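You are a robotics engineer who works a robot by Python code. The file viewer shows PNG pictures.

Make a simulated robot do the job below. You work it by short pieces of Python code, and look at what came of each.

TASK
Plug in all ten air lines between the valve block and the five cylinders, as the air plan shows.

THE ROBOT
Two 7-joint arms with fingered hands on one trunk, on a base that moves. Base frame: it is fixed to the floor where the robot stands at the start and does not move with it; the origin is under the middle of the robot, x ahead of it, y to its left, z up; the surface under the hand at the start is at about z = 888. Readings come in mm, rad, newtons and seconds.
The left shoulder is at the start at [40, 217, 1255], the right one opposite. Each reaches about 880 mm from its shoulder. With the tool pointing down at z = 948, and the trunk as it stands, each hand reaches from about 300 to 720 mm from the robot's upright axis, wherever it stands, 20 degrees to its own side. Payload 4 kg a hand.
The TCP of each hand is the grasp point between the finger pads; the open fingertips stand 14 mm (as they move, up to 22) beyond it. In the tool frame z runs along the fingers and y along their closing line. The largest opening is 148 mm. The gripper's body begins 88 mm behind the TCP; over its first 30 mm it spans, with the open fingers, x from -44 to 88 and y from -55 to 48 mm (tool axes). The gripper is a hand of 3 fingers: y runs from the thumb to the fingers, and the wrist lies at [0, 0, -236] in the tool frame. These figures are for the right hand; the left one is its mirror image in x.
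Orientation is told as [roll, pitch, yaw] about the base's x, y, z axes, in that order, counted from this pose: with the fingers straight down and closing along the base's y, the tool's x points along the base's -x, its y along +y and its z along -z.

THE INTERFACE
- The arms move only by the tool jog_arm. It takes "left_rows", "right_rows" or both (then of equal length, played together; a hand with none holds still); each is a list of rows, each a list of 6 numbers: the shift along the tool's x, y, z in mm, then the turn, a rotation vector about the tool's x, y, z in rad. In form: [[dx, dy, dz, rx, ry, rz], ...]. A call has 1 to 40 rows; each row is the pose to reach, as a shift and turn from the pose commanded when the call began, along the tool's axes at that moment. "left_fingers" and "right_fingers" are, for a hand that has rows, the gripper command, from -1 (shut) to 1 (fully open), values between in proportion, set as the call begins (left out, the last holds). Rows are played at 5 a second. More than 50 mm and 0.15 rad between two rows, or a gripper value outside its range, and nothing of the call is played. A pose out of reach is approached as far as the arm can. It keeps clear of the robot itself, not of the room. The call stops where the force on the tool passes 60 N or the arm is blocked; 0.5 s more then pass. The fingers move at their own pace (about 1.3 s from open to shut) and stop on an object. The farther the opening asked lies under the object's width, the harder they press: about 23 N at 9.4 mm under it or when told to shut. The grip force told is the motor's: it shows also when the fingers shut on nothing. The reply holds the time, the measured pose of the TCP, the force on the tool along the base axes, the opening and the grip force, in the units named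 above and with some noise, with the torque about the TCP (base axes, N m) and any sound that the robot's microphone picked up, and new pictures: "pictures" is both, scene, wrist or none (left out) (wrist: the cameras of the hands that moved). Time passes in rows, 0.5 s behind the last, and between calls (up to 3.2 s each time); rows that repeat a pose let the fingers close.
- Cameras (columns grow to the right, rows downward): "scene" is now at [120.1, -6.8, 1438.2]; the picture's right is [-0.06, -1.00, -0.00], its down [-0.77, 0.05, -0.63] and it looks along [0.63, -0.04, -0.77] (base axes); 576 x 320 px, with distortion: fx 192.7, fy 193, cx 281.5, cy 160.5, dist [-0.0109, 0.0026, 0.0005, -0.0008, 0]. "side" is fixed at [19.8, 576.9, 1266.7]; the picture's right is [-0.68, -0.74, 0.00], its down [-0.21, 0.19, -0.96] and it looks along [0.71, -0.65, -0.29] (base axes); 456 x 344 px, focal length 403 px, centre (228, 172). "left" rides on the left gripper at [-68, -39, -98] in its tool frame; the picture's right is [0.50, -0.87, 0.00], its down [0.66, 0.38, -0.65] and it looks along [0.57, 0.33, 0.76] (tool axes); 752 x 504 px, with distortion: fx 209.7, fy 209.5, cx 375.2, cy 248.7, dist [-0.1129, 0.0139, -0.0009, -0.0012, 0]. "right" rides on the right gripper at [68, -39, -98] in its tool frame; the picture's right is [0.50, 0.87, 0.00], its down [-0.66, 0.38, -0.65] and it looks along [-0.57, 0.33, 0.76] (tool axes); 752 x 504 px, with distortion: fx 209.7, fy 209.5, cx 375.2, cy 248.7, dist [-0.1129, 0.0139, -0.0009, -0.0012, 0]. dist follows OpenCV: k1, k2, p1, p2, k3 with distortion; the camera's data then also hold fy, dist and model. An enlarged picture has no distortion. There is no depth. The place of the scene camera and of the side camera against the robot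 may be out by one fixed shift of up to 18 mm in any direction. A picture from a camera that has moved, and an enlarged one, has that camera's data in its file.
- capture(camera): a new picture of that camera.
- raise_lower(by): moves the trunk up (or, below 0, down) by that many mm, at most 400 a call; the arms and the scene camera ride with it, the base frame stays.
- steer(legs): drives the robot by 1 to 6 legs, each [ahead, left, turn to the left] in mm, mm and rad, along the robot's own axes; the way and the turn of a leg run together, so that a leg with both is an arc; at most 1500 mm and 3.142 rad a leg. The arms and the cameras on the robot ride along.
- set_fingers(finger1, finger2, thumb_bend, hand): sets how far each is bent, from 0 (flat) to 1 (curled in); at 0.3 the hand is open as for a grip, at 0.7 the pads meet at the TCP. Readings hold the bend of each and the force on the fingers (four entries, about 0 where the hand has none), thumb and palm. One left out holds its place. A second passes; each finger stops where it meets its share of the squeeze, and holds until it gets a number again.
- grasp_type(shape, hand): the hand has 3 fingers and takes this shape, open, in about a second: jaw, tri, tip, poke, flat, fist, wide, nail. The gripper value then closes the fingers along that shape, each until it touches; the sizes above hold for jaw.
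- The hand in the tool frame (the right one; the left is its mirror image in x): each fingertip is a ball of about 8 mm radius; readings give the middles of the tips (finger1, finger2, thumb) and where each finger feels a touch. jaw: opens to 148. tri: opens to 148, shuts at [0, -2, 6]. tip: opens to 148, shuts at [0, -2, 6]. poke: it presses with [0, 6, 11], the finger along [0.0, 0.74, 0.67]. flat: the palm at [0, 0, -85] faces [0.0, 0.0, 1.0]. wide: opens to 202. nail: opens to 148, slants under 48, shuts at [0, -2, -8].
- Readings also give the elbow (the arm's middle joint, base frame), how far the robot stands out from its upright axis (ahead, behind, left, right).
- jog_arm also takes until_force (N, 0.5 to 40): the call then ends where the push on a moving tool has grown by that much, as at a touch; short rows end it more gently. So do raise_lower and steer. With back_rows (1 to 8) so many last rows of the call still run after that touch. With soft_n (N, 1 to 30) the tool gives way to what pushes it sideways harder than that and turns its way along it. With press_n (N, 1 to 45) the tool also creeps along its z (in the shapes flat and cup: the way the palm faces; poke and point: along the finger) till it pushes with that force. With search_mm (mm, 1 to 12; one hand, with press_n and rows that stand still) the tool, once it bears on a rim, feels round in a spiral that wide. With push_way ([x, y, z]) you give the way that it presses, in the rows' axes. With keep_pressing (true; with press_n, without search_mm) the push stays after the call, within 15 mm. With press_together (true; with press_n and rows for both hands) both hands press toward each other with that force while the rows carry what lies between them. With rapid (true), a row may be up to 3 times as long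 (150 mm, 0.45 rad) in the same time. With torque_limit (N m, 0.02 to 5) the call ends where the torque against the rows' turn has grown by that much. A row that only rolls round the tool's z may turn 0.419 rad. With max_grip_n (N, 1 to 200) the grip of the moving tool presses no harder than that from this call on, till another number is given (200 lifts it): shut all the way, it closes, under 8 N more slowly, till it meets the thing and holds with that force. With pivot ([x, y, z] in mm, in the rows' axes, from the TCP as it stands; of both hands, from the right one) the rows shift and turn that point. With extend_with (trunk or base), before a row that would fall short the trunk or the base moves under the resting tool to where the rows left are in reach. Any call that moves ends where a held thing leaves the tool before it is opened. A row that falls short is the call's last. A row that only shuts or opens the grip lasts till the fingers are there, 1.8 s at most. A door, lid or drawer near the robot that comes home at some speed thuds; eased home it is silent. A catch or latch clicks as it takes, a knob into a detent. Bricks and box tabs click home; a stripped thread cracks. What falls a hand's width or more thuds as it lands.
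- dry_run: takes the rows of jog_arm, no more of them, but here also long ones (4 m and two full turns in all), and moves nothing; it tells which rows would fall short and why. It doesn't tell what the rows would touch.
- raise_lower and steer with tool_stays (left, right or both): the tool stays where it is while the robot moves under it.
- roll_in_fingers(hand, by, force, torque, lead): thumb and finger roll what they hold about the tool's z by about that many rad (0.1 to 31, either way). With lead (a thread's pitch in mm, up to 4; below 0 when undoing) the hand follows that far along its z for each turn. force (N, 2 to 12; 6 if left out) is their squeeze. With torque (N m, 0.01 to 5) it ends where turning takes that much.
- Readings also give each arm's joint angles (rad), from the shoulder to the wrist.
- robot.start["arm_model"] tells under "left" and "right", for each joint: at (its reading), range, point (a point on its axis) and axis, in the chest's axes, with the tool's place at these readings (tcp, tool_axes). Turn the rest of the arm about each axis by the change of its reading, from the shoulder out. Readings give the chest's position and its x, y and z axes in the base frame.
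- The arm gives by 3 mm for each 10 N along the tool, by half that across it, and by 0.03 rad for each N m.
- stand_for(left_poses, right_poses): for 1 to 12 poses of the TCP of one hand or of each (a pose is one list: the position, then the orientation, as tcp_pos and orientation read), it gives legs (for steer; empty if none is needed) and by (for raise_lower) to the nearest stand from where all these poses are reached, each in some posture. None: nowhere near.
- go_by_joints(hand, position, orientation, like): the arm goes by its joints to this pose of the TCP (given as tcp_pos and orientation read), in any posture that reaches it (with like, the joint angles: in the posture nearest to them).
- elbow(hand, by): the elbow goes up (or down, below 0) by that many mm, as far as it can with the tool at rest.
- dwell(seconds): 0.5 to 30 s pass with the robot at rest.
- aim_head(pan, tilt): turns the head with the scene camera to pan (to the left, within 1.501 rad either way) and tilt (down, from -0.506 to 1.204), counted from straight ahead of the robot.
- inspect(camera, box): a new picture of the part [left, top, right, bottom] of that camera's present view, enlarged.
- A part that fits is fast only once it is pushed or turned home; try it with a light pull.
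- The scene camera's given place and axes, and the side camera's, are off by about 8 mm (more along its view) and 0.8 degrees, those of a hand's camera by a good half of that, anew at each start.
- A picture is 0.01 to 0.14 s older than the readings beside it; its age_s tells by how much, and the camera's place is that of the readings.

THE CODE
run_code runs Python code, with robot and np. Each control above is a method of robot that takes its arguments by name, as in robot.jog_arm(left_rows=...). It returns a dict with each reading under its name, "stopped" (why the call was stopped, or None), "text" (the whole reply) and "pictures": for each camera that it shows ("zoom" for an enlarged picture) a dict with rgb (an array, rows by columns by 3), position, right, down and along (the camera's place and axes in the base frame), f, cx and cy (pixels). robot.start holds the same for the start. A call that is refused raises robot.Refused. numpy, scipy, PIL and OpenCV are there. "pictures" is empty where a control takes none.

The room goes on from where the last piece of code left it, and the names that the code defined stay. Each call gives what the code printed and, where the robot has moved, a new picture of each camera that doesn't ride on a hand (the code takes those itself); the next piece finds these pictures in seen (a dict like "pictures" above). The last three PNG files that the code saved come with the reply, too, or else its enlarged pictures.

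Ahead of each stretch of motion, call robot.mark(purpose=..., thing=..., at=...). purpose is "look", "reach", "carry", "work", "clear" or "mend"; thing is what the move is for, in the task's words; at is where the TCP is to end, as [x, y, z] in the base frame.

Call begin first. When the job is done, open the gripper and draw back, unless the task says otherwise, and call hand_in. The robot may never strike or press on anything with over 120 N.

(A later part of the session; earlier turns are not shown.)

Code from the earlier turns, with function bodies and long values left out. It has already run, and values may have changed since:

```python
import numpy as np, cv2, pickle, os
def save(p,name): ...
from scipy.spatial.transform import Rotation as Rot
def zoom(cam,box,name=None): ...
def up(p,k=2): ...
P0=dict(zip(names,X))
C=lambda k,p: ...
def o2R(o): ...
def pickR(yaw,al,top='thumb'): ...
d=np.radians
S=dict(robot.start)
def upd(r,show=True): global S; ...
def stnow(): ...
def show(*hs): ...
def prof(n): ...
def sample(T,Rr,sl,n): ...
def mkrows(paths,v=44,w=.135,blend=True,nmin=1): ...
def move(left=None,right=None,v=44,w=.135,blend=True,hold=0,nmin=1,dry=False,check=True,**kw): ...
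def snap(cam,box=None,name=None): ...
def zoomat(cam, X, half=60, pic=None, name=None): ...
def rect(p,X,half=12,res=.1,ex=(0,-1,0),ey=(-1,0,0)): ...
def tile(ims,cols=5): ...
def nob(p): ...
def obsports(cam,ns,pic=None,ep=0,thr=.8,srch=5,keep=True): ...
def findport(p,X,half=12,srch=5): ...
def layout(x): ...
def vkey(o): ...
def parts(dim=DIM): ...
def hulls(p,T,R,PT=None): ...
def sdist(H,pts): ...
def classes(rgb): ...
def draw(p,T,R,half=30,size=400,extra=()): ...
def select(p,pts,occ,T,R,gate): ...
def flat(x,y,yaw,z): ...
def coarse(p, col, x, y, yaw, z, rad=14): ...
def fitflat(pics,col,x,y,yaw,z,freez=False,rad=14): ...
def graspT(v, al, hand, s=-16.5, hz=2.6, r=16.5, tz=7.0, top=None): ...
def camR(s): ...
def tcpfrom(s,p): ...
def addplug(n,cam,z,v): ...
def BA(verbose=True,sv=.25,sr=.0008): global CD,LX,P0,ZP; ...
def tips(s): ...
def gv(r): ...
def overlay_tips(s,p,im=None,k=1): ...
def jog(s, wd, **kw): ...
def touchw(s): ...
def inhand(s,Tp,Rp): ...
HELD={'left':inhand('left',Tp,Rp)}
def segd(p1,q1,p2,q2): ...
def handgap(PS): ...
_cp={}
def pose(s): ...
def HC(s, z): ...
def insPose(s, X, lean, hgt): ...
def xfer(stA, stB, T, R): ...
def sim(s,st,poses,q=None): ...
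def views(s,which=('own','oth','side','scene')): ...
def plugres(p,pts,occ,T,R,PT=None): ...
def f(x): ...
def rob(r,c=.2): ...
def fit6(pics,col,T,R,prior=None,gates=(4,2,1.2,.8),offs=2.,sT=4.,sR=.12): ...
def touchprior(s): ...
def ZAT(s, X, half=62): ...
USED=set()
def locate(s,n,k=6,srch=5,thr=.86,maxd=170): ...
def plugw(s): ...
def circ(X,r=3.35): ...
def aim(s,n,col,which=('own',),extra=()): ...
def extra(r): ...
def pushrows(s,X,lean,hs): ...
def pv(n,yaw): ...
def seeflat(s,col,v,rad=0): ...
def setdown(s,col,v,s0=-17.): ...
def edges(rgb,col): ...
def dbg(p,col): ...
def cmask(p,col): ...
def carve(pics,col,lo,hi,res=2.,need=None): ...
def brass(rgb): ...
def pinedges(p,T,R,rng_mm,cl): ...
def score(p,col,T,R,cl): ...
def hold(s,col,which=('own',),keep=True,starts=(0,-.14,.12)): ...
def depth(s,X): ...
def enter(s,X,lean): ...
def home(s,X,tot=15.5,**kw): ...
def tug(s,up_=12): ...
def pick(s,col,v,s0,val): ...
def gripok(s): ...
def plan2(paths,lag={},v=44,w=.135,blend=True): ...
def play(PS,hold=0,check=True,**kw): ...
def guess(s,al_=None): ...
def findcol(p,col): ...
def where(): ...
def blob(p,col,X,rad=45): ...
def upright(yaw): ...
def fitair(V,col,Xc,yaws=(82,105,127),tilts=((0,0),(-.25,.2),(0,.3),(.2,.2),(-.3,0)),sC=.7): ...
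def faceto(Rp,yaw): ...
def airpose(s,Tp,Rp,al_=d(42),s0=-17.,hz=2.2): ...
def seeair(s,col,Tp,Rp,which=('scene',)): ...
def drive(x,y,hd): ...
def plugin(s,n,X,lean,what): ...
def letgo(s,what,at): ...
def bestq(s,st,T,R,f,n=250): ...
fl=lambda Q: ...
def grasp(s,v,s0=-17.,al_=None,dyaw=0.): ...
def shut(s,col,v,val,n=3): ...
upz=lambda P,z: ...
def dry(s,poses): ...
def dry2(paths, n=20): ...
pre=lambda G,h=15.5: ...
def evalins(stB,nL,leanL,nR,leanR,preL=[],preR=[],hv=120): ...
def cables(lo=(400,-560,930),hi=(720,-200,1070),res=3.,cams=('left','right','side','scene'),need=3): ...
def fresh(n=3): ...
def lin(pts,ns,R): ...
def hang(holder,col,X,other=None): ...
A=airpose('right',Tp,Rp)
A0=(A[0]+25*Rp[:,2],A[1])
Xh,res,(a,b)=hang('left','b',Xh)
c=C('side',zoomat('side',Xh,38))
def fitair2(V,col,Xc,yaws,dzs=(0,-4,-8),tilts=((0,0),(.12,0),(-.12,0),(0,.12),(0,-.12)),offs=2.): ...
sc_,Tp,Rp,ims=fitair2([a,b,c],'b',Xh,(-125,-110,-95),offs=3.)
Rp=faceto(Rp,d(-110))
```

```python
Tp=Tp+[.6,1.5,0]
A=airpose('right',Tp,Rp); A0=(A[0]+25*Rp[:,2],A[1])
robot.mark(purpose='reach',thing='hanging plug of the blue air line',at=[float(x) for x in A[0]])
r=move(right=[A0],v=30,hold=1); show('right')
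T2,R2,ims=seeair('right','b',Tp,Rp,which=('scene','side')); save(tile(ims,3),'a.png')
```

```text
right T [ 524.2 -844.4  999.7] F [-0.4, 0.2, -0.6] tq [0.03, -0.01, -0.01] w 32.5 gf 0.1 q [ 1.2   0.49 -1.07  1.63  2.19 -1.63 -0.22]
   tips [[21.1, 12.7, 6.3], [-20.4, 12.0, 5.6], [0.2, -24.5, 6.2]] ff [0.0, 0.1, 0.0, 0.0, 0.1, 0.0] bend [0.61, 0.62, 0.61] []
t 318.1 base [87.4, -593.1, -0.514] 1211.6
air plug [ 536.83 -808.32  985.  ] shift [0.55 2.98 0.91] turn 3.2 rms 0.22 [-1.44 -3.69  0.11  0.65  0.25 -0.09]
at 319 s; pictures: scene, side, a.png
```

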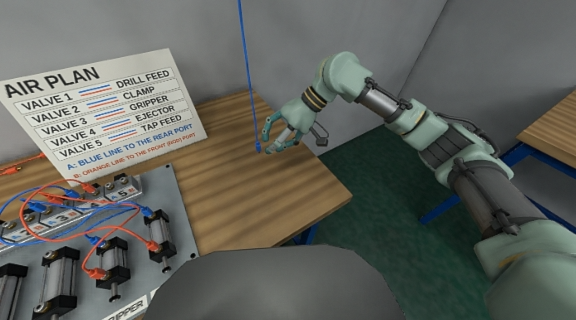

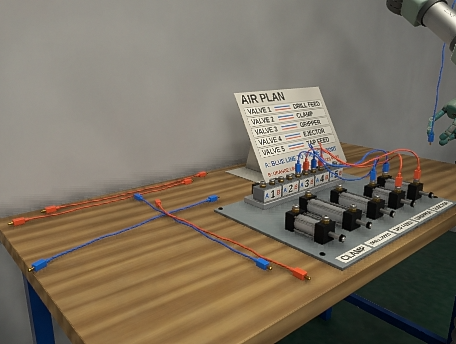

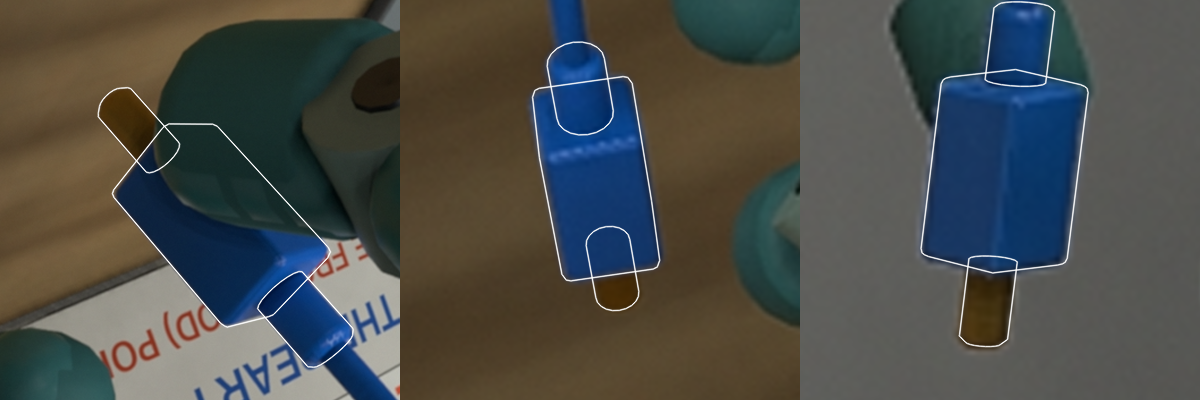

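```python
Tp,Rp=T2,R2
A=airpose('right',Tp,Rp)
robot.mark(purpose='reach',thing='hanging plug of the blue air line',at=[float(x) for x in A[0]])
r=move(right=[A],v=10,hold=1,check=False,right_fingers=gv(20.5))
T2,R2,ims=seeair('right','b',Tp,Rp,which=('side',)); tp=tips('right'); off=R2.T@(tp[:2].mean(0)-T2); print('tips mid',off,[(R2.T@(t-T2)).round(1) for t in tp])
if abs(off[1])<2 and -20<off[0]<-14.5 and 0.3<off[2]<4.2:
    ims+=shut('right','b',None,-.95); print(gripok('right'))
save(tile(ims,3),'a.png')
```

```text
air plug [ 539.84 -802.85  983.99] shift [ 3.01  5.47 -1.01] turn 2.8 rms 0.16 [-1.3  -0.59  0.53]
tips mid [-19.38  -0.99   8.7 ] [array([-18.9, -18. ,   8.2]), array([-19.9,  16. ,   9.2]), array([ 1.7, -1.8, 29.9])]
at 321 s; pictures: scene, side, a.png
```

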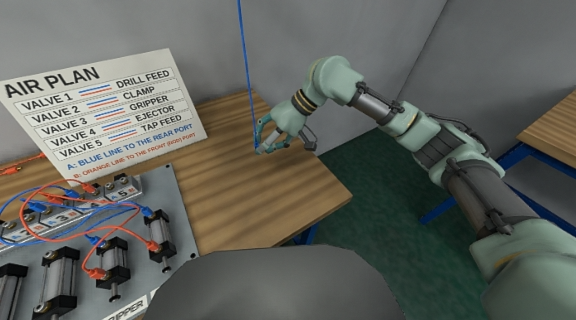

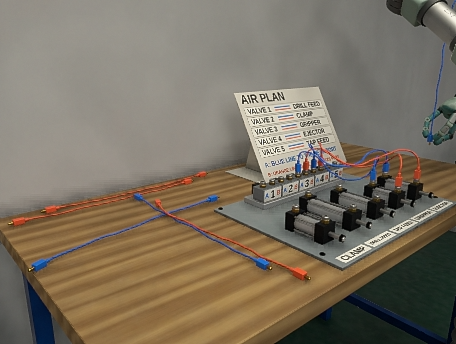

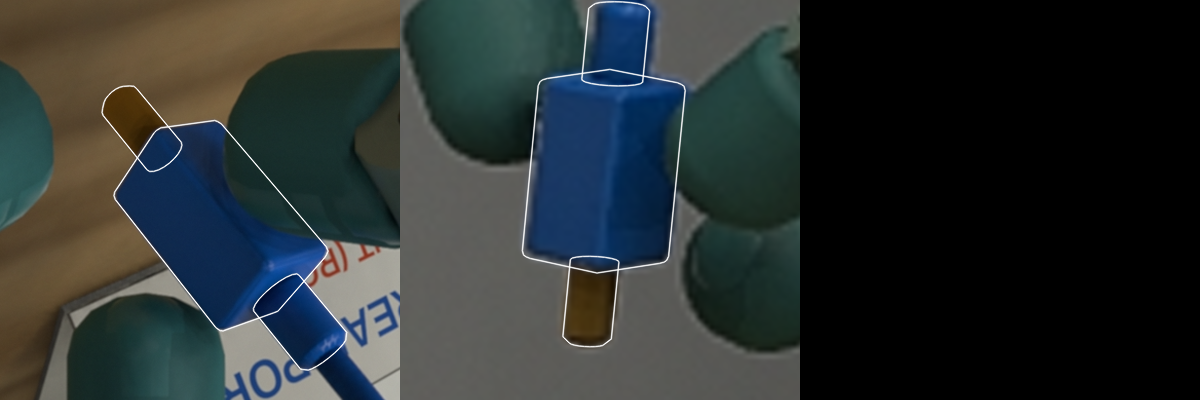

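```python
print(S['left_tcp_pos'],S['chest position'])
for i in range(3):
    T2,R2,ims=seeair('right','b',T2,R2,which=('side',))
tp=tips('right'); off=R2.T@(tp[:2].mean(0)-T2); print('tips mid',off)
save(tile(ims,2),'a.png')
```

```text
[516.2, -863.6, 1444.0] [95.0, -591.9, 1211.6]
air plug [ 538.76 -806.84  983.57] shift [-1.08 -3.98 -0.42] turn 1.5 rms 0.13 [-1.44 -0.67  0.65]
air plug [ 538.58 -807.33  983.46] shift [-0.18 -0.49 -0.11] turn 0.2 rms 0.12 [-1.05 -0.48  0.44]
air plug [ 539.3  -806.86  983.73] shift [0.72 0.46 0.27] turn 0.2 rms 0.12 [-0.86 -0.4   0.39]
tips mid [-19.68  -2.16   5.09]
at 329 s; pictures: a.png
```

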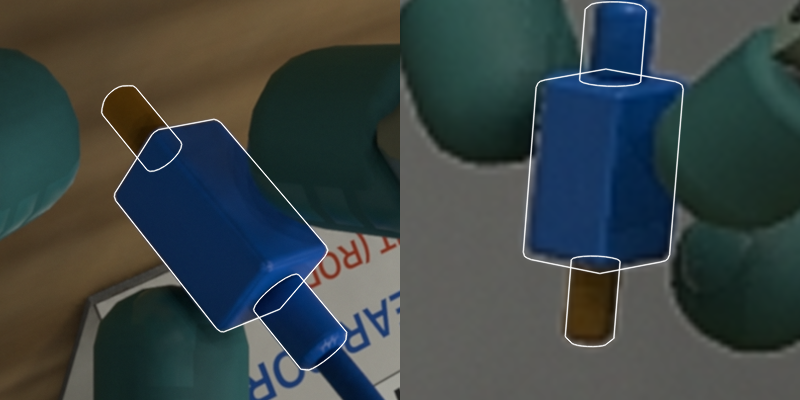

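```python
Tp,Rp=T2,R2
dlt=Rp@(np.array([-17.3,-.3,2.2])-off); print(dlt)
robot.mark(purpose='reach',thing='hanging plug of the blue air line',at=[float(x) for x in pose('right')[0]+dlt])
r=jog('right',[dlt*.5,dlt,dlt])
T2,R2,ims=seeair('right','b',Tp,Rp,which=('side',)); tp=tips('right'); off=R2.T@(tp[:2].mean(0)-T2); print('tips mid',off)
if abs(off[1])<2.5 and -20<off[0]<-14.5 and 0.<off[2]<4.2:
    ims+=shut('right','b',None,-.95); print(gripok('right'))
save(tile(ims,3),'a.png')
```

```text
[ 2.6   1.98 -2.6 ]
air plug [ 539.25 -805.04  983.92] shift [-0.05  1.83  0.19] turn 0.6 rms 0.13 [-1.01 -0.45  0.39]
tips mid [-18.04   0.09   2.74]
shut ff [15.3, 15.2, 0.0, 0.1, 11.4, 0.0] bend [0.69, 0.68, 0.68] w 12.5 F [0.4, -0.5, -0.5]
right scores [6.0, 4.6, 8.1] rms 0.12 alpha 31.1 face [-0.43 -1.54 18.11] change [-0.13  0.91 -1.09] 6.9 deg touches [[-15.5, -6.2, 1.4], [-15.3, 6.0, 2.0], [-10.0, -0.3, 6.2]]
True
at 335 s; pictures: scene, side, a.png
```

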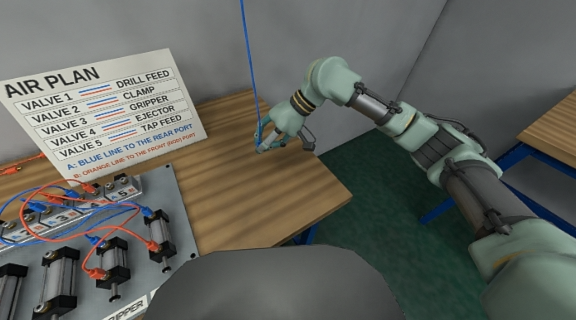

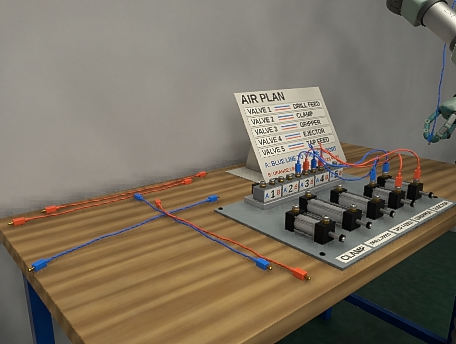

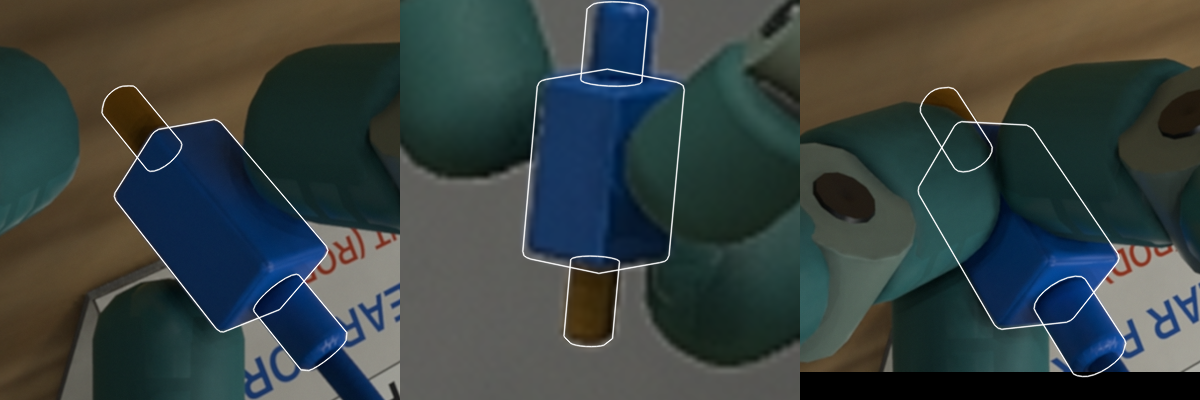

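```python
ims=hold('right','b',('own','side','scene'))+hold('left','b'); save(tile(ims,4),'a.png')
stA=stnow(); TL,RL=pose('left'); TR,RR=pose('right')
stB=(80,-365,0,1210); leanL=d(90); leanR=d(-80)
HL=insPose('left',P0['tapR']+[-18,0,0],leanL,140); HR=insPose('right',P0['5A'],leanR,130)
XL_=xfer(stA,stB,*HL); XR_=xfer(stA,stB,*HR); print(XL_[0],XR_[0])
rv=Rot.from_matrix(RL.T@XL_[1]).as_rotvec(); print(rv,np.linalg.norm(rv))
for sg in (1,-1):
    rv2=rv if sg>0 else rv*(1-2*np.pi/np.linalg.norm(rv))
    mids=[(TL+(XL_[0]-TL)*f+[0,0,0],RL@Rot.from_rotvec(rv2*g).as_matrix()) for f,g in ((.2,.08),(.55,.4),(.8,.72))]
    print(sg,sim('left',stA,[(TL,RL)]+mids+[XL_]))
print(sim('right',stA,[(TR,RR),XR_]))
```

```text
right scores [223.4, 219.2, 227.1] rms 0.12 alpha 30.7 face [-0.29 -1.2  17.98] change [ 0.13  0.34 -0.13] 0.5 deg touches [[-15.3, -6.1, 1.3], [-15.0, 6.1, 2.3], [-9.8, -0.4, 6.4]]
left scores [-1.0, -2.0, 0.9] rms 0.14 alpha 37.2 face [-0.35 -3.84 18.45] change [-0.38  0.33 -0.36] 0.6 deg touches [[-15.4, 5.9, 1.8], [-16.5, -6.3, 2.7], [-9.7, 0.3, 6.5]]
[ 522.52 -758.57 1101.54] [ 573.31 -947.58 1098.85]
[-0.15 -0.28 -3.  ] 3.0205820266930417
1 (array([ 1.55,  0.76, -1.29,  1.9 , -1.65,  1.46,  2.27]), np.float64(0.61), np.float64(0.0))
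-1 (array([ 1.6 ,  0.76, -1.35,  1.9 , -1.61,  1.42, -3.  ]), np.float64(0.0), np.float64(301.8))
(array([ 1.53,  0.36, -1.12,  1.05,  2.47, -2.04, -0.3 ]), np.float64(0.39), np.float64(0.0))
at 342 s; pictures: a.png
```

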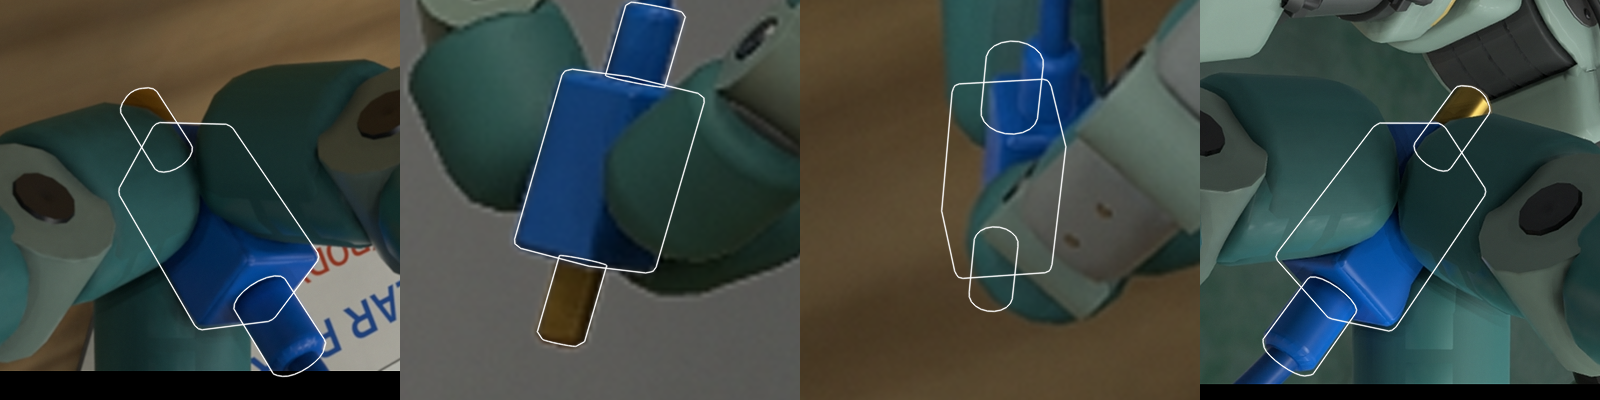

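```python
mids=[(TL+(XL_[0]-TL)*f+o,RL@Rot.from_rotvec(rv*g).as_matrix()) for f,g,o in ((.25,.1,np.array([0,20,0])),(.6,.42,np.array([0,30,0])),(.85,.72,np.array([0,10,0])))]
PS=plan2({'left':mids+[XL_],'right':[XR_]},lag={'right':5},w=.14); print(handgap(PS)); print([int(np.linalg.norm(a[0]-b[0])) for a,b in zip(PS['left'],PS['right'])])
robot.mark(purpose='carry',thing='blue air line to valve 5 A and the tap feed rear port',at=[float(x) for x in HL[0]])
if handgap(PS).min()>150:
    r=play(PS); show(); save(up(snap('scene')),'a.png')
```

```text
[267. 249. 231. 222. 216. 209. 205. 206. 213. 222. 224. 219. 214. 209. 205. 201. 198. 197. 196. 195. 195. 195. 195. 196.]
[431, 400, 364, 344, 327, 303, 274, 249, 233, 229, 226, 220, 214, 209, 204, 200, 197, 196, 195, 195, 194, 195, 195, 195]
left T [ 521.1 -758.4 1101.4] F [-0.6, 0.0, -0.4] tq [0.01, -0.03, 0.0] w 10.6 gf 17.0 q [ 1.52  0.74 -1.22  1.94 -1.71  1.51  2.32]
   tips [[-11.3, 3.9, 4.6], [11.3, 4.3, 5.4], [-0.1, -7.8, 3.3]] ff [19.3, 19.3, 0.0, 0.0, 1.8, 0.1] bend [0.69, 0.69, 0.68] [('left_touch', [[-6.8, 4.2, 5.3], [5.8, 3.7, 5.1], [0.1, -1.7, 6.6]])]
right T [ 573.7 -946.9 1100.8] F [-0.7, 0.2, -0.4] tq [0.01, 0.01, 0.01] w 11.9 gf 19.9 q [ 1.55  0.4  -1.15  1.11  2.49 -2.01 -0.29]
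   tips [[10.6, 5.3, 4.1], [-11.1, 6.1, 4.2], [0.4, -8.0, 3.7]] ff [21.3, 21.2, 0.0, 0.0, 4.6, 0.1] bend [0.69, 0.68, 0.68] [('right_touch', [[6.3, 5.4, 4.3], [-6.6, 6.0, 4.5], [-0.3, -1.7, 6.3]])]
t 347.4 base [87.5, -593.1, -0.514] 1208.1
at 348 s; pictures: scene, side, a.png
```

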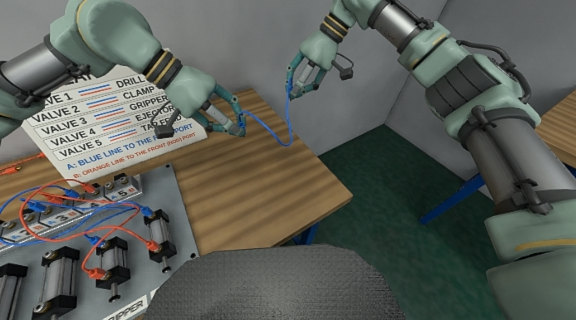

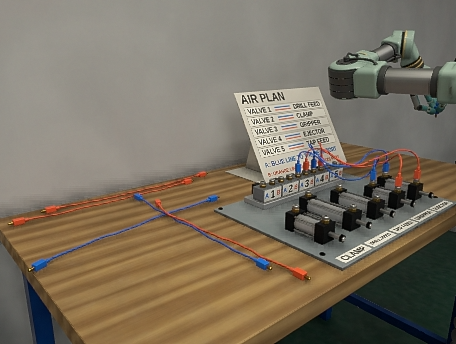

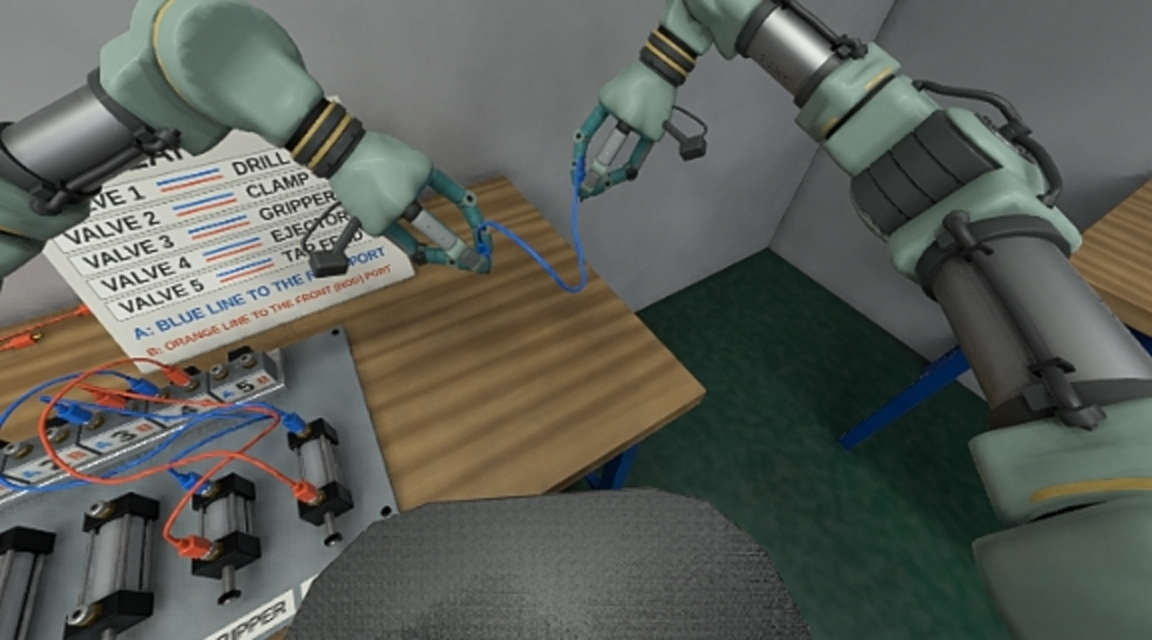

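```python
robot.mark(purpose='carry',thing='blue air line to valve 5 A and the tap feed rear port',at=[float(x) for x in HL[0]])
r=drive(*stB[:3]); show()
save(snap('left'),'a.png'); save(snap('right'),'b.png'); save(zoomat('scene',[570,-350,990],80),'c.png')
```

```text
left T [ 543.9 -296.1 1101.4] F [0.4, -0.2, 0.6] tq [0.0, 0.0, 0.02] w 10.6 gf 17.0 q [ 1.52  0.74 -1.22  1.93 -1.71  1.51  2.32]
   tips [[-11.3, 3.9, 4.6], [11.3, 4.3, 5.4], [-0.1, -7.8, 3.3]] ff [19.2, 19.1, 0.0, 0.1, 1.7, 0.1] bend [0.69, 0.69, 0.68] [('left_touch', [[-6.0, 3.7, 5.1], [7.1, 3.3, 4.7], [0.2, -2.0, 7.0]])]
right T [ 682.3 -434.8 1099.7] F [1.0, 0.1, 0.0] tq [0.0, 0.02, -0.04] w 11.5 gf 19.9 q [ 1.55  0.4  -1.15  1.11  2.49 -2.01 -0.29]
   tips [[10.6, 5.3, 4.1], [-11.9, 6.0, 4.4], [-1.0, -7.7, 3.9]] ff [21.2, 21.0, 0.0, 0.0, 4.4, 0.0] bend [0.69, 0.68, 0.68] [('right_touch', [[5.8, 5.2, 3.9], [-6.6, 6.3, 4.4], [0.1, -2.1, 5.6]])]
t 350.6 base [81.0, -358.6, -0.003] 1209.0
at 351 s; pictures: scene, side, a.png, b.png, c.png
```

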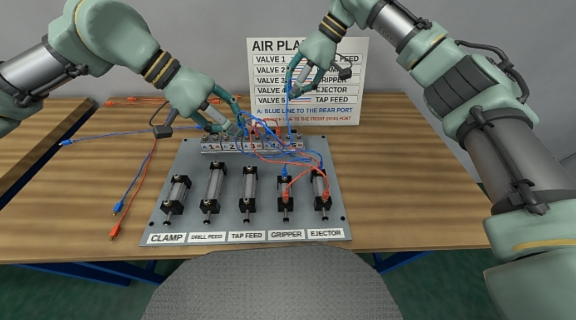

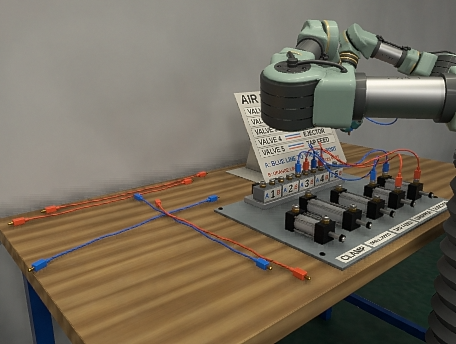

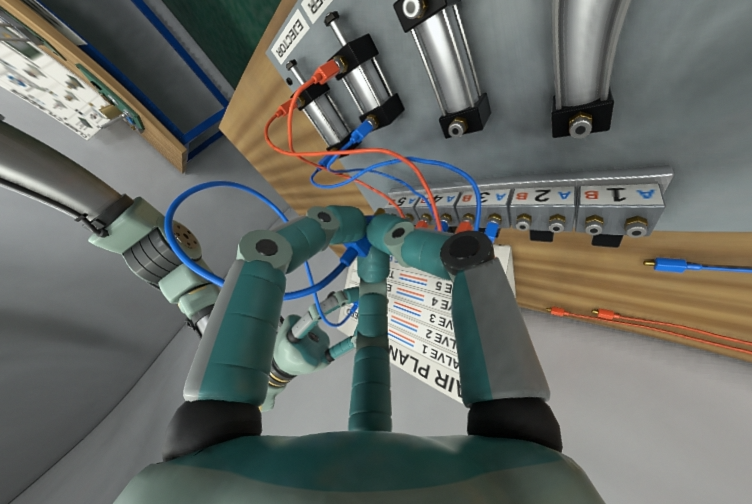

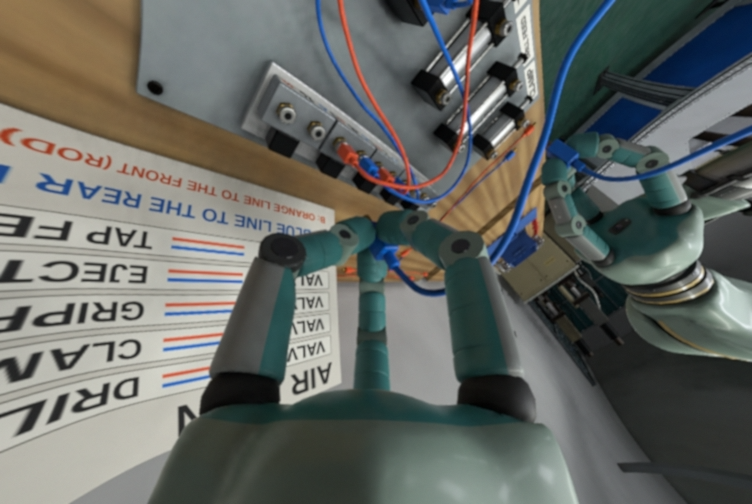

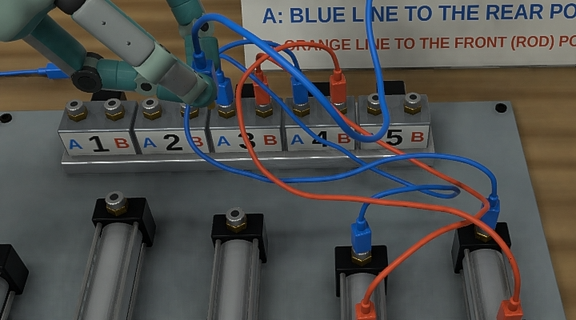

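```python
Xq=np.array([565,-305,985.])
Vv=[ZAT('left',Xq,90),ZAT('right',Xq,90),C('scene',zoomat('scene',Xq,48)),C('side',zoomat('side',Xq,38))]
for col in 'bo':
    g=carve(Vv,col,(510,-370,940),(640,-240,1040),res=1.5,need=4)
    print(col,len(g))
    for y in range(-365,-240,10):
        k=g[abs(g[:,1]-y)<5]
        if len(k): print(y,k.mean(0).round(),k.min(0).round(),k.max(0).round())
save(tile([cv2.resize(p['rgb'],(600,400)) for p in Vv],2),'a.png')
```

```text
b 1394
-365 [ 607. -365.  965.] [ 549. -368.  946.] [ 638. -361.  991.]
-355 [ 615. -355.  971.] [ 550. -360.  956.] [ 639. -350.  990.]
-345 [ 597. -347.  980.] [ 550. -349.  970.] [ 639. -342.  988.]
-335 [ 555. -335.  986.] [ 552. -338.  982.] [ 558. -331.  988.]
-325 [ 557. -326.  987.] [ 555. -330.  984.] [ 560. -320.  991.]
-315 [ 560. -315.  990.] [ 556. -319.  986.] [ 564. -312.  991.]
-305 [ 572. -306. 1000.] [ 560. -308.  986.] [ 600. -301. 1028.]
-295 [ 569. -295.  992.] [ 564. -300.  988.] [ 574. -290.  996.]
-285 [ 575. -285.  995.] [ 568. -289.  991.] [ 582. -282.  998.]
-275 [ 594. -274. 1006.] [ 576. -278.  994.] [ 612. -271. 1018.]
o 962
-365 [ 535. -365.  990.] [ 531. -368.  986.] [ 538. -361.  992.]
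-355 [ 540. -355.  988.] [ 534. -360.  985.] [ 546. -350.  991.]
-345 [ 546. -345.  989.] [ 540. -349.  985.] [ 552. -342.  992.]
-335 [ 555. -335.  991.] [ 548. -338.  988.] [ 564. -331.  996.]
-325 [ 568. -325.  997.] [ 555. -330.  990.] [ 588. -320. 1008.]
-315 [ 593. -315. 1010.] [ 572. -319.  998.] [ 610. -312. 1018.]
at 351 s; pictures: a.png
```

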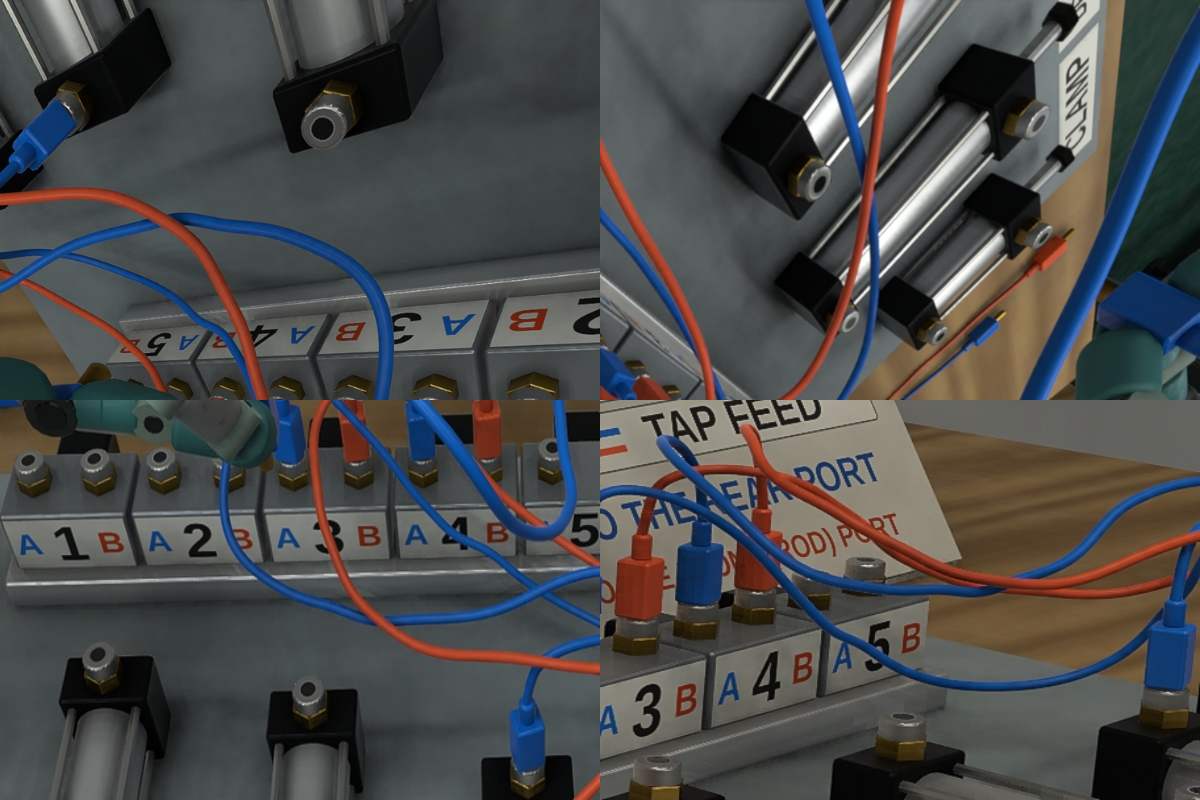

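```python
ims=hold('left','b')+hold('right','b')
PL20=insPose('left',P0['tapR'],leanL,20); PR20=insPose('right',P0['5A'],leanR,20)
robot.mark(purpose='carry',thing='blue air line to valve 5 A and the tap feed rear port',at=[float(x) for x in PL20[0]])
PS=plan2({'left':[(PL20[0]+[-32,4,70],PL20[1]),(PL20[0]+[-32,4,4],PL20[1]),PL20],'right':[(PR20[0]+[3,-5,60],PR20[1]),PR20]},v=24,blend=10); print(handgap(PS))
r=play(PS,hold=3); show()
save(snap('left'),'b.png'); save(zoomat('scene',[570,-350,990],80),'c.png')
XL,imL=aim('left','tapR','b'); XR,imR=aim('right','5A','b'); save(tile(imL+imR,4),'a.png')
```

```text
left scores [-1.1, -1.0, -0.9] rms 0.08 alpha 36.2 face [ 0.31 -3.35 19.77] change [0.66 0.49 1.32] 1.1 deg touches [[-16.0, 6.4, 2.9], [-16.1, -6.7, 3.7], [-11.1, 0.2, 6.5]]
right scores [11.2, 9.9, 9.5] rms 0.17 alpha 28.4 face [-0.3  -0.78 18.07] change [-0.01  0.42  0.09] 2.5 deg touches [[-15.4, -5.9, 1.0], [-15.3, 6.6, 0.8], [-10.4, -0.7, 7.1]]
[199. 205. 213. 214. 212. 206. 191. 185.]
left T [ 557.9 -292.1  981.6] F [0.9, 0.4, 0.1] tq [0.02, -0.02, -0.01] w 10.4 gf 16.6 q [ 1.3   0.74 -1.3   1.9  -1.83  1.34  2.27]
   tips [[-12.2, 2.7, 4.5], [10.6, 3.4, 4.5], [0.5, -6.3, 3.0]] ff [14.1, 14.2, 0.0, 0.0, 8.3, 0.0] bend [0.69, 0.69, 0.69] [('left_touch', [[-6.1, 3.0, 3.6], [5.3, 3.1, 4.2], [-0.5, -1.5, 6.2]])]
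right T [ 676.7 -434.2  987.9] F [0.1, -0.1, 0.5] tq [0.01, 0.03, 0.0] w 11.5 gf 19.0 q [ 1.35  0.41 -1.15  1.2   2.26 -1.86 -0.37]
   tips [[10.6, 5.3, 4.1], [-11.9, 6.0, 4.4], [-1.0, -7.7, 3.9]] ff [20.2, 20.3, 0.0, 0.1, 4.2, 0.0] bend [0.69, 0.68, 0.68] [('right_touch', [[6.0, 5.5, 3.5], [-7.1, 6.1, 4.0], [-0.4, -2.5, 5.7]])]
t 353.4 base [81.0, -358.6, -0.003] 1208.7
left scores [18.3, 19.5, 19.7] rms 0.21 alpha 32.0 face [ 0.3  -2.84 19.57] change [-0.01  0.51 -0.2 ] 4.6 deg touches [[-16.8, 5.8, 3.7], [-16.0, -5.5, 3.0], [-12.1, 0.3, 6.0]]
port tapR seen ['tapR', 'drillR', 'tapF', '2A'] offset [0.63 0.65 1.58] res 0.5
tip - port [ 0.67 -0.69  9.6 ] tilt 4.9
right scores [8.7, 8.6, 8.7] rms 0.18 alpha 27.7 face [-0.34 -0.68 18.1 ] change [-0.04  0.1   0.04] 0.8 deg touches [[-15.9, -5.9, 1.0], [-15.4, 7.1, 1.0], [-10.1, -0.1, 7.4]]
port 5A seen ['5A', '5B'] offset [-0.4   1.45  0.19] res 0.3
tip - port [-0.45 -0.59  9.52] tilt 0.8
at 353 s; pictures: scene, side, b.png, c.png, a.png
```

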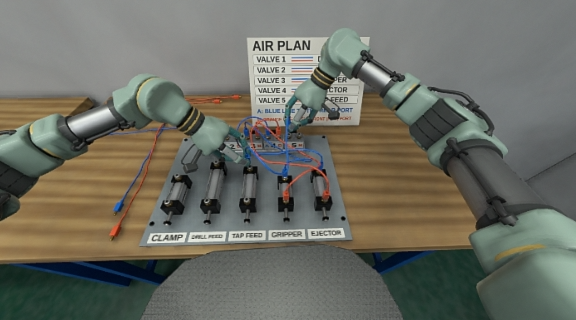

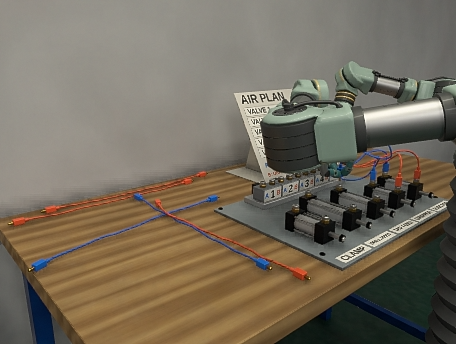

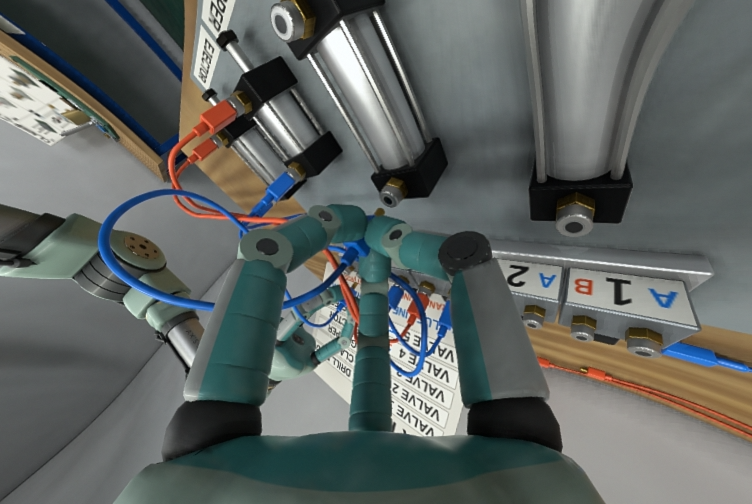

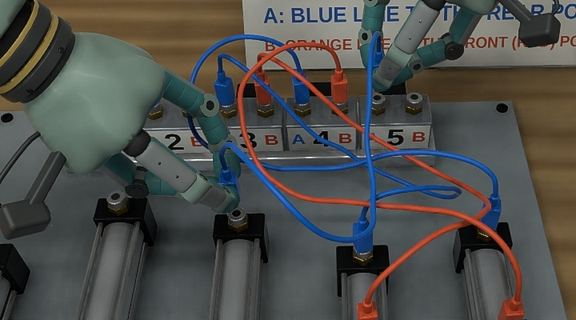

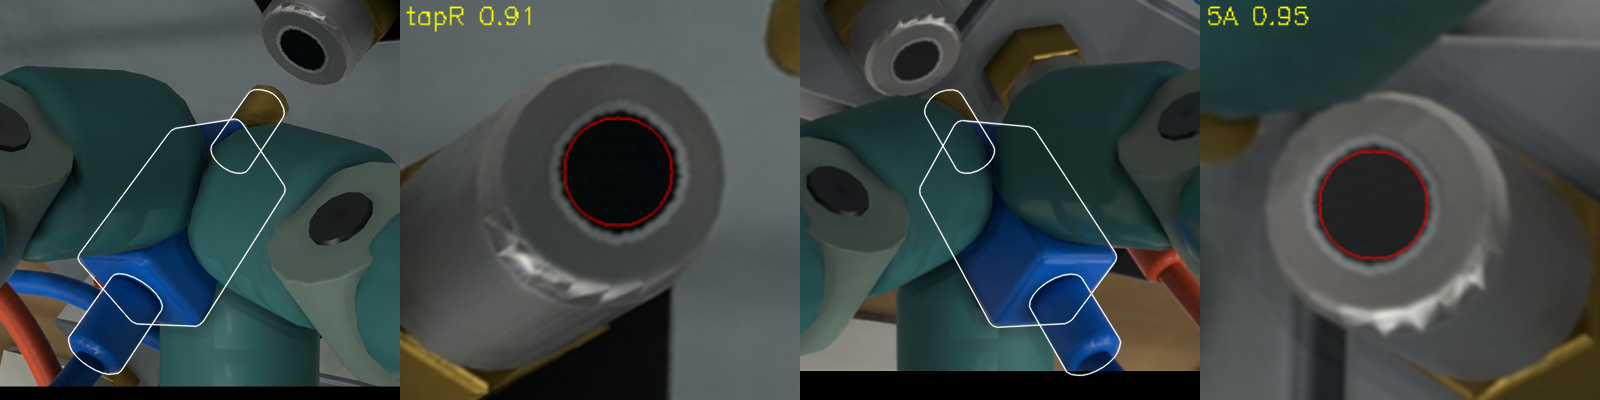

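```python
Th,Rh=HELD['left']; R0=Rh@Rot.from_rotvec([0,0,0]).as_matrix()
def sethold(s,face,alpha):
    Th,Rh=HELD[s]; HELD[s]=(np.array(face,float),pickR(0,d(alpha),'thumb').T)
sethold('left',[.31,-3.35,19.77],36.2)
V_=views('left',('own','oth','scene')); i0=[draw(p,*plugw('left'),half=26) for p in V_]
i1=hold('left','b',('own','oth','scene'),keep=False,starts=(0,))
save(tile(i0+i1,3),'a.png'); print(depth('left',XL))
```

```text
left scores [338.3] rms 0.16 alpha 34.4 face [ 0.04 -3.4  19.54] change [-0.27 -0.05 -0.23] 1.8 deg touches [[-16.8, 6.2, 3.6], [-16.3, -5.2, 3.4], [-12.1, 0.6, 6.0]]
[0.36 0.4  9.09]
at 353 s; pictures: a.png
```

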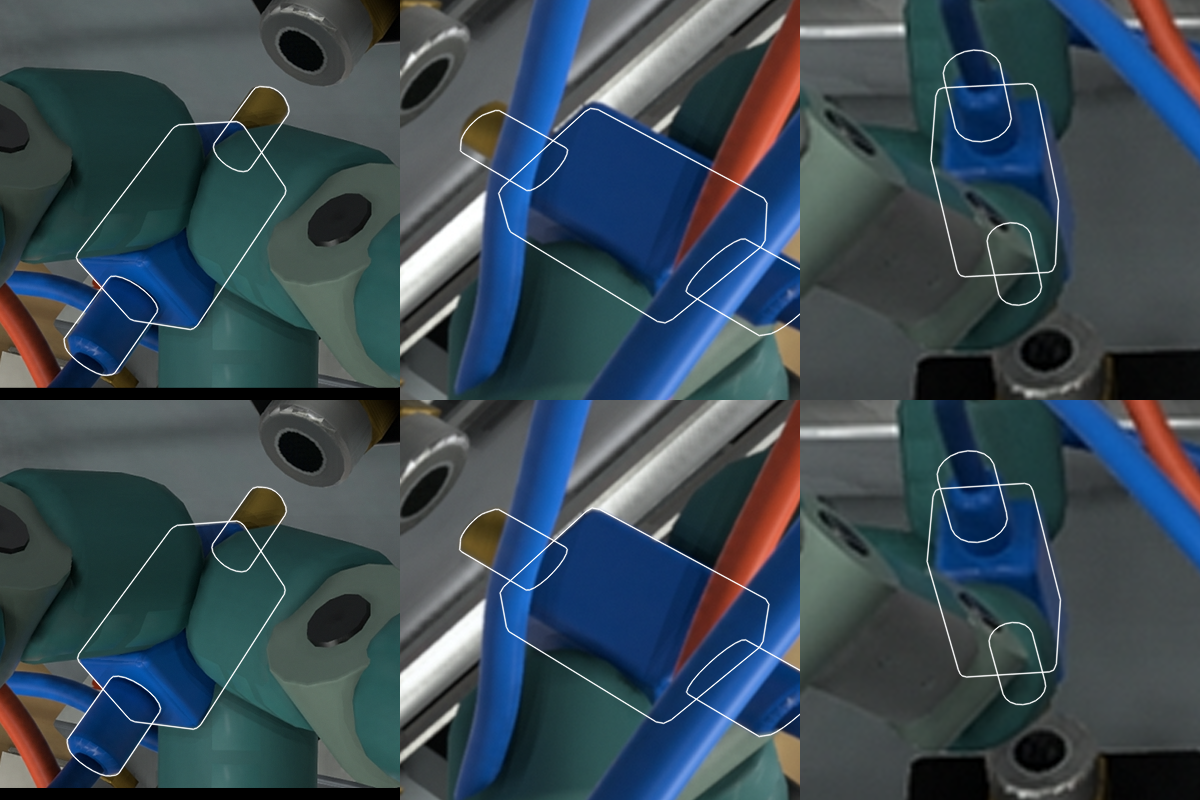

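```python
def enter(s,X,lean):
    h0=depth(s,X)[2]; hs=[h_ for h_ in (9,6,3.5,1,-1.5,-4,-6) if h_<h0-1.5]
    r=upd(robot.jog_arm(**{s+'_rows':pushrows(s,X,lean,hs)},until_force=6.5)); dp=depth(s,X); print('entered',dp,'F',S[s+'_ft_force'],'ff',S[s+'_finger forces'])
    return (not r['stopped']) and dp[2]<-1.6 and np.hypot(*dp[:2])<1.8
okL=plugin('left','tapR',XL,leanL,'blue line into the tap feed rear port'); print(okL); show('left')
save(zoom('left',[290,150,470,280]),'a.png')
```

```text
entered [-0.77 12.54 -6.93] F [0.7, 0.3, 3.9] ff [14.5, 14.9, 0.1, 0.0, 9.0, 0.1]
False
left T [ 557.4 -294.   967. ] F [0.7, 0.3, 3.9] tq [-0.01, -0.01, 0.0] w 10.5 gf 16.8 q [ 1.28  0.73 -1.31  1.89 -1.85  1.33  2.27]
   tips [[-12.2, 2.7, 4.5], [10.6, 3.4, 4.5], [-0.3, -5.0, 1.9]] ff [14.5, 14.9, 0.1, 0.0, 9.0, 0.1] bend [0.69, 0.69, 0.69] [('left_touch', [[-5.6, 3.3, 4.2], [6.5, 3.3, 4.5], [0.6, -1.3, 5.9]])]
t 355.1 base [81.0, -358.5, -0.003] 1208.8
at 355 s; pictures: scene, side, a.png
```

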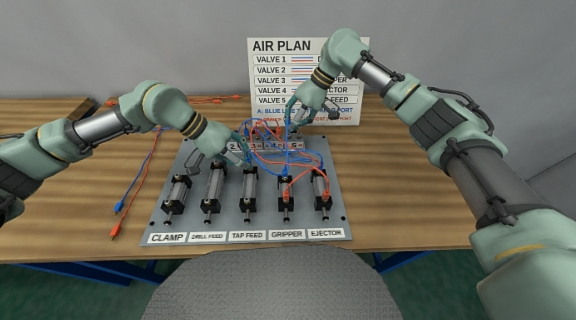

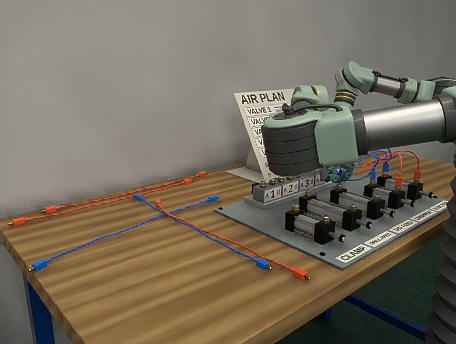

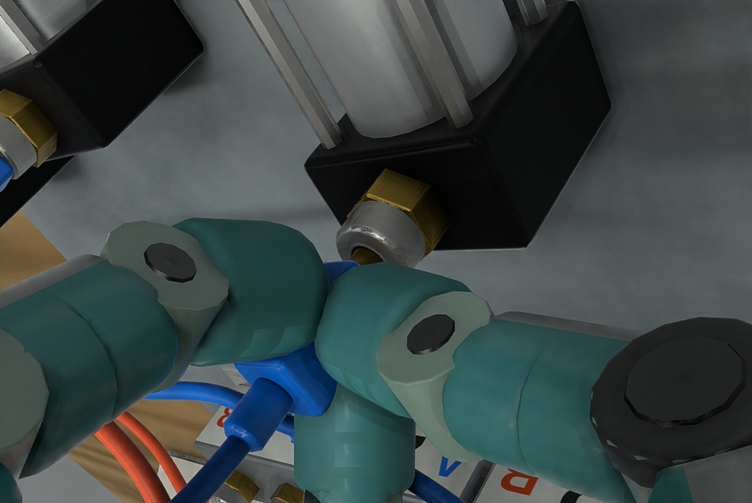

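```python
s='left'; Tc,Rc=tcpfrom(s,robot.capture(camera=s)['pictures'][s]); Tr,Rr=np.array(S[s+'_tcp_pos'],float),o2R(S[s+'_orientation'])
print(Tc,Tr,pose(s)[0],np.degrees(Rot.from_matrix(Rc.T@Rr).magnitude()),np.degrees(Rot.from_matrix(pose(s)[1].T@Rr).magnitude()),S[s+'_orientation'])
print(insPose(s,XL,leanL,5)[0],np.degrees(Rot.from_matrix(insPose(s,XL,leanL,5)[1].T@Rr).magnitude()),XL,depth(s,XL))
save(np.zeros((8,8,3),np.uint8),'a.png')
```

```text
[ 558.26 -292.8   968.31] [ 557.4 -294.   967. ] [ 557.83 -293.4   967.65] 104.14309314233242 52.07154657116619 [0.629, -0.003, 3.139]
[ 558.18 -293.69  967.44] 104.18848861060461 [ 558.49 -302.66  944.51] [-0.77 12.54 -6.93]
at 355 s; pictures: a.png
```

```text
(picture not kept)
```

```python
R0=np.diag([-1.,1.,-1.]); _cp.clear()
Tc,Rc=tcpfrom('left',robot.capture(camera='left')['pictures']['left']); print(np.degrees(Rot.from_matrix(Rc.T@o2R(S['left_orientation'])).magnitude()))
dp=depth('left',XL); print(dp)
if dp[2]<-1.6 and np.hypot(*dp[:2])<1.8:
    robot.mark(purpose='work',thing='blue line into the tap feed rear port',at=[float(x) for x in insPose('left',XL,leanL,0)[0]])
    okL=home('left',XL); print(okL)
    if okL: USED.add('tapR'); tug('left')
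show('left'); save(zoom('left',[290,150,470,280]),'a.png')
```

```text
0.13254202146144936
[-0.45  0.4  -5.77]
heard snap
home [ -0.91   0.39 -14.35] F [-0.3, 2.6, 17.5] ff [18.1, 18.0, 0.0, 0.0, 9.3, 0.1]
True
pull [-1.5, 0.2, -1.3] None
left T [ 556.5 -292.8  961.7] F [-1.5, 0.2, -1.3] tq [0.03, -0.02, 0.03] w 10.1 gf 15.9 q [ 1.27  0.73 -1.32  1.88 -1.85  1.33  2.26]
   tips [[-12.8, 2.6, 4.9], [10.5, 3.1, 4.4], [-0.7, -5.0, 2.0]] ff [14.1, 13.7, 0.0, 0.0, 9.2, 0.0] bend [0.69, 0.69, 0.69] [('left_touch', [[-7.2, 3.4, 5.0], [6.2, 2.5, 4.6], [-0.4, -0.6, 5.2]])]
t 357.3 base [81.0, -358.6, -0.003] 1209.4
at 357 s; pictures: scene, side, a.png
```

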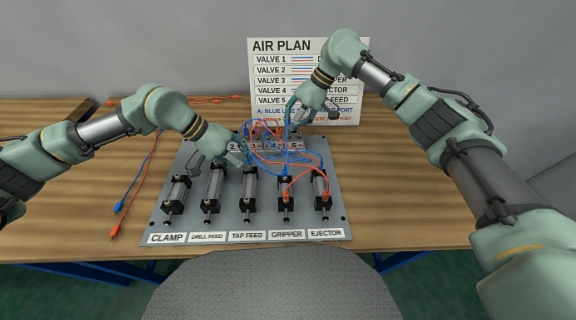

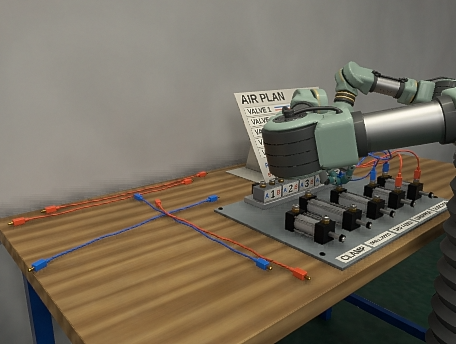

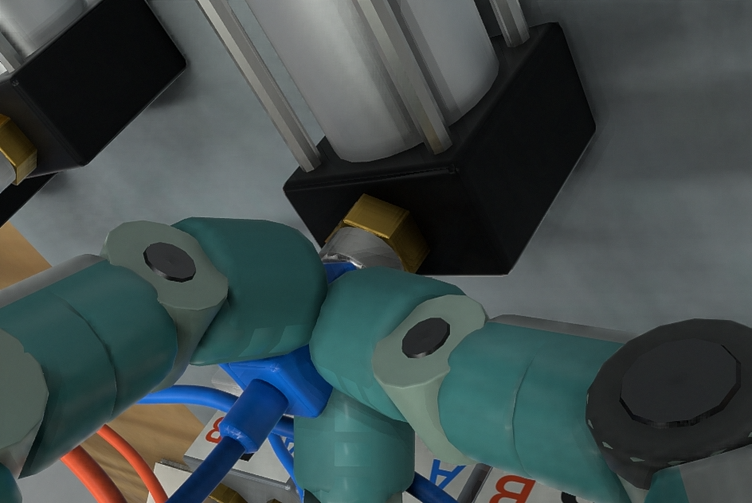

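```python
def tug(s,up_=None):
    F=np.array(S[s+'_ft_force']); l=-np.array([F[0],F[1],0])*-.2; up_=up_ or float(np.clip((F[2]+5)*.64,4,17))
    r=jog(s,[l*.5+[0,0,up_*.5],l+[0,0,up_],l+[0,0,up_]]); print('pull',S[s+'_ft_force'],r.get('heard'))
r=jog('left',[[0,0,3]]*2); print(S['left_ft_force'],depth('left',XL))
if S['left_ft_force'][2]<-2.8:
    letgo('left','blue line at the tap feed rear port',pose('left')[0])
    XR,imR=aim('right','5A','b')
    okR=plugin('right','5A',XR,leanR,'blue line into valve port 5 A'); print(okR); show('right')
    save(tile(imR,2),'b.png'); save(zoom('right',[290,150,470,280]),'a.png')
```

```text
[-1.0, -0.3, -8.3] [-1.15 -0.78 -9.15]
open [0.0, 0.0, 0.1, 0.1, 1.3, 0.0] [-0.2, 1.5, 0.4]
right scores [7.8, 7.7, 7.5] rms 0.15 alpha 27.8 face [-0.4  -0.59 18.25] change [-0.06  0.08  0.14] 0.2 deg touches [[-15.6, -5.8, 0.8], [-15.5, 6.8, 1.5], [-10.5, 0.1, 7.1]]
port 5A seen ['5A', '5B'] offset [-0.78  1.83  0.01] res 0.4
tip - port [-0.07 -0.66  9.75] tilt 0.6
STOPPED: stopped in row 6 (right hand): the force on the tool changed by as much as was asked; the commanded pose now lies on the row's line, as far along as the tool got
entered [ 0.89  0.61 -0.78] F [-0.9, -1.2, 0.1] ff [21.2, 20.7, 0.0, 0.1, 3.4, 0.0]
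False
right T [ 677.1 -432.2  977.5] F [-0.9, -1.2, 0.1] tq [0.02, 0.01, 0.01] w 11.6 gf 18.9 q [ 1.33  0.4  -1.15  1.18  2.25 -1.85 -0.38]
   tips [[10.4, 5.9, 3.9], [-11.9, 6.0, 4.4], [0.7, -6.3, 2.5]] ff [21.2, 20.7, 0.0, 0.1, 3.4, 0.0] bend [0.69, 0.68, 0.69] [('right_touch', [[6.3, 6.4, 3.8], [-7.0, 6.3, 3.9], [-0.5, -0.6, 5.8]])]
t 361.6 base [81.0, -358.6, -0.003] 1209.2
at 362 s; pictures: scene, side, b.png, a.png
```

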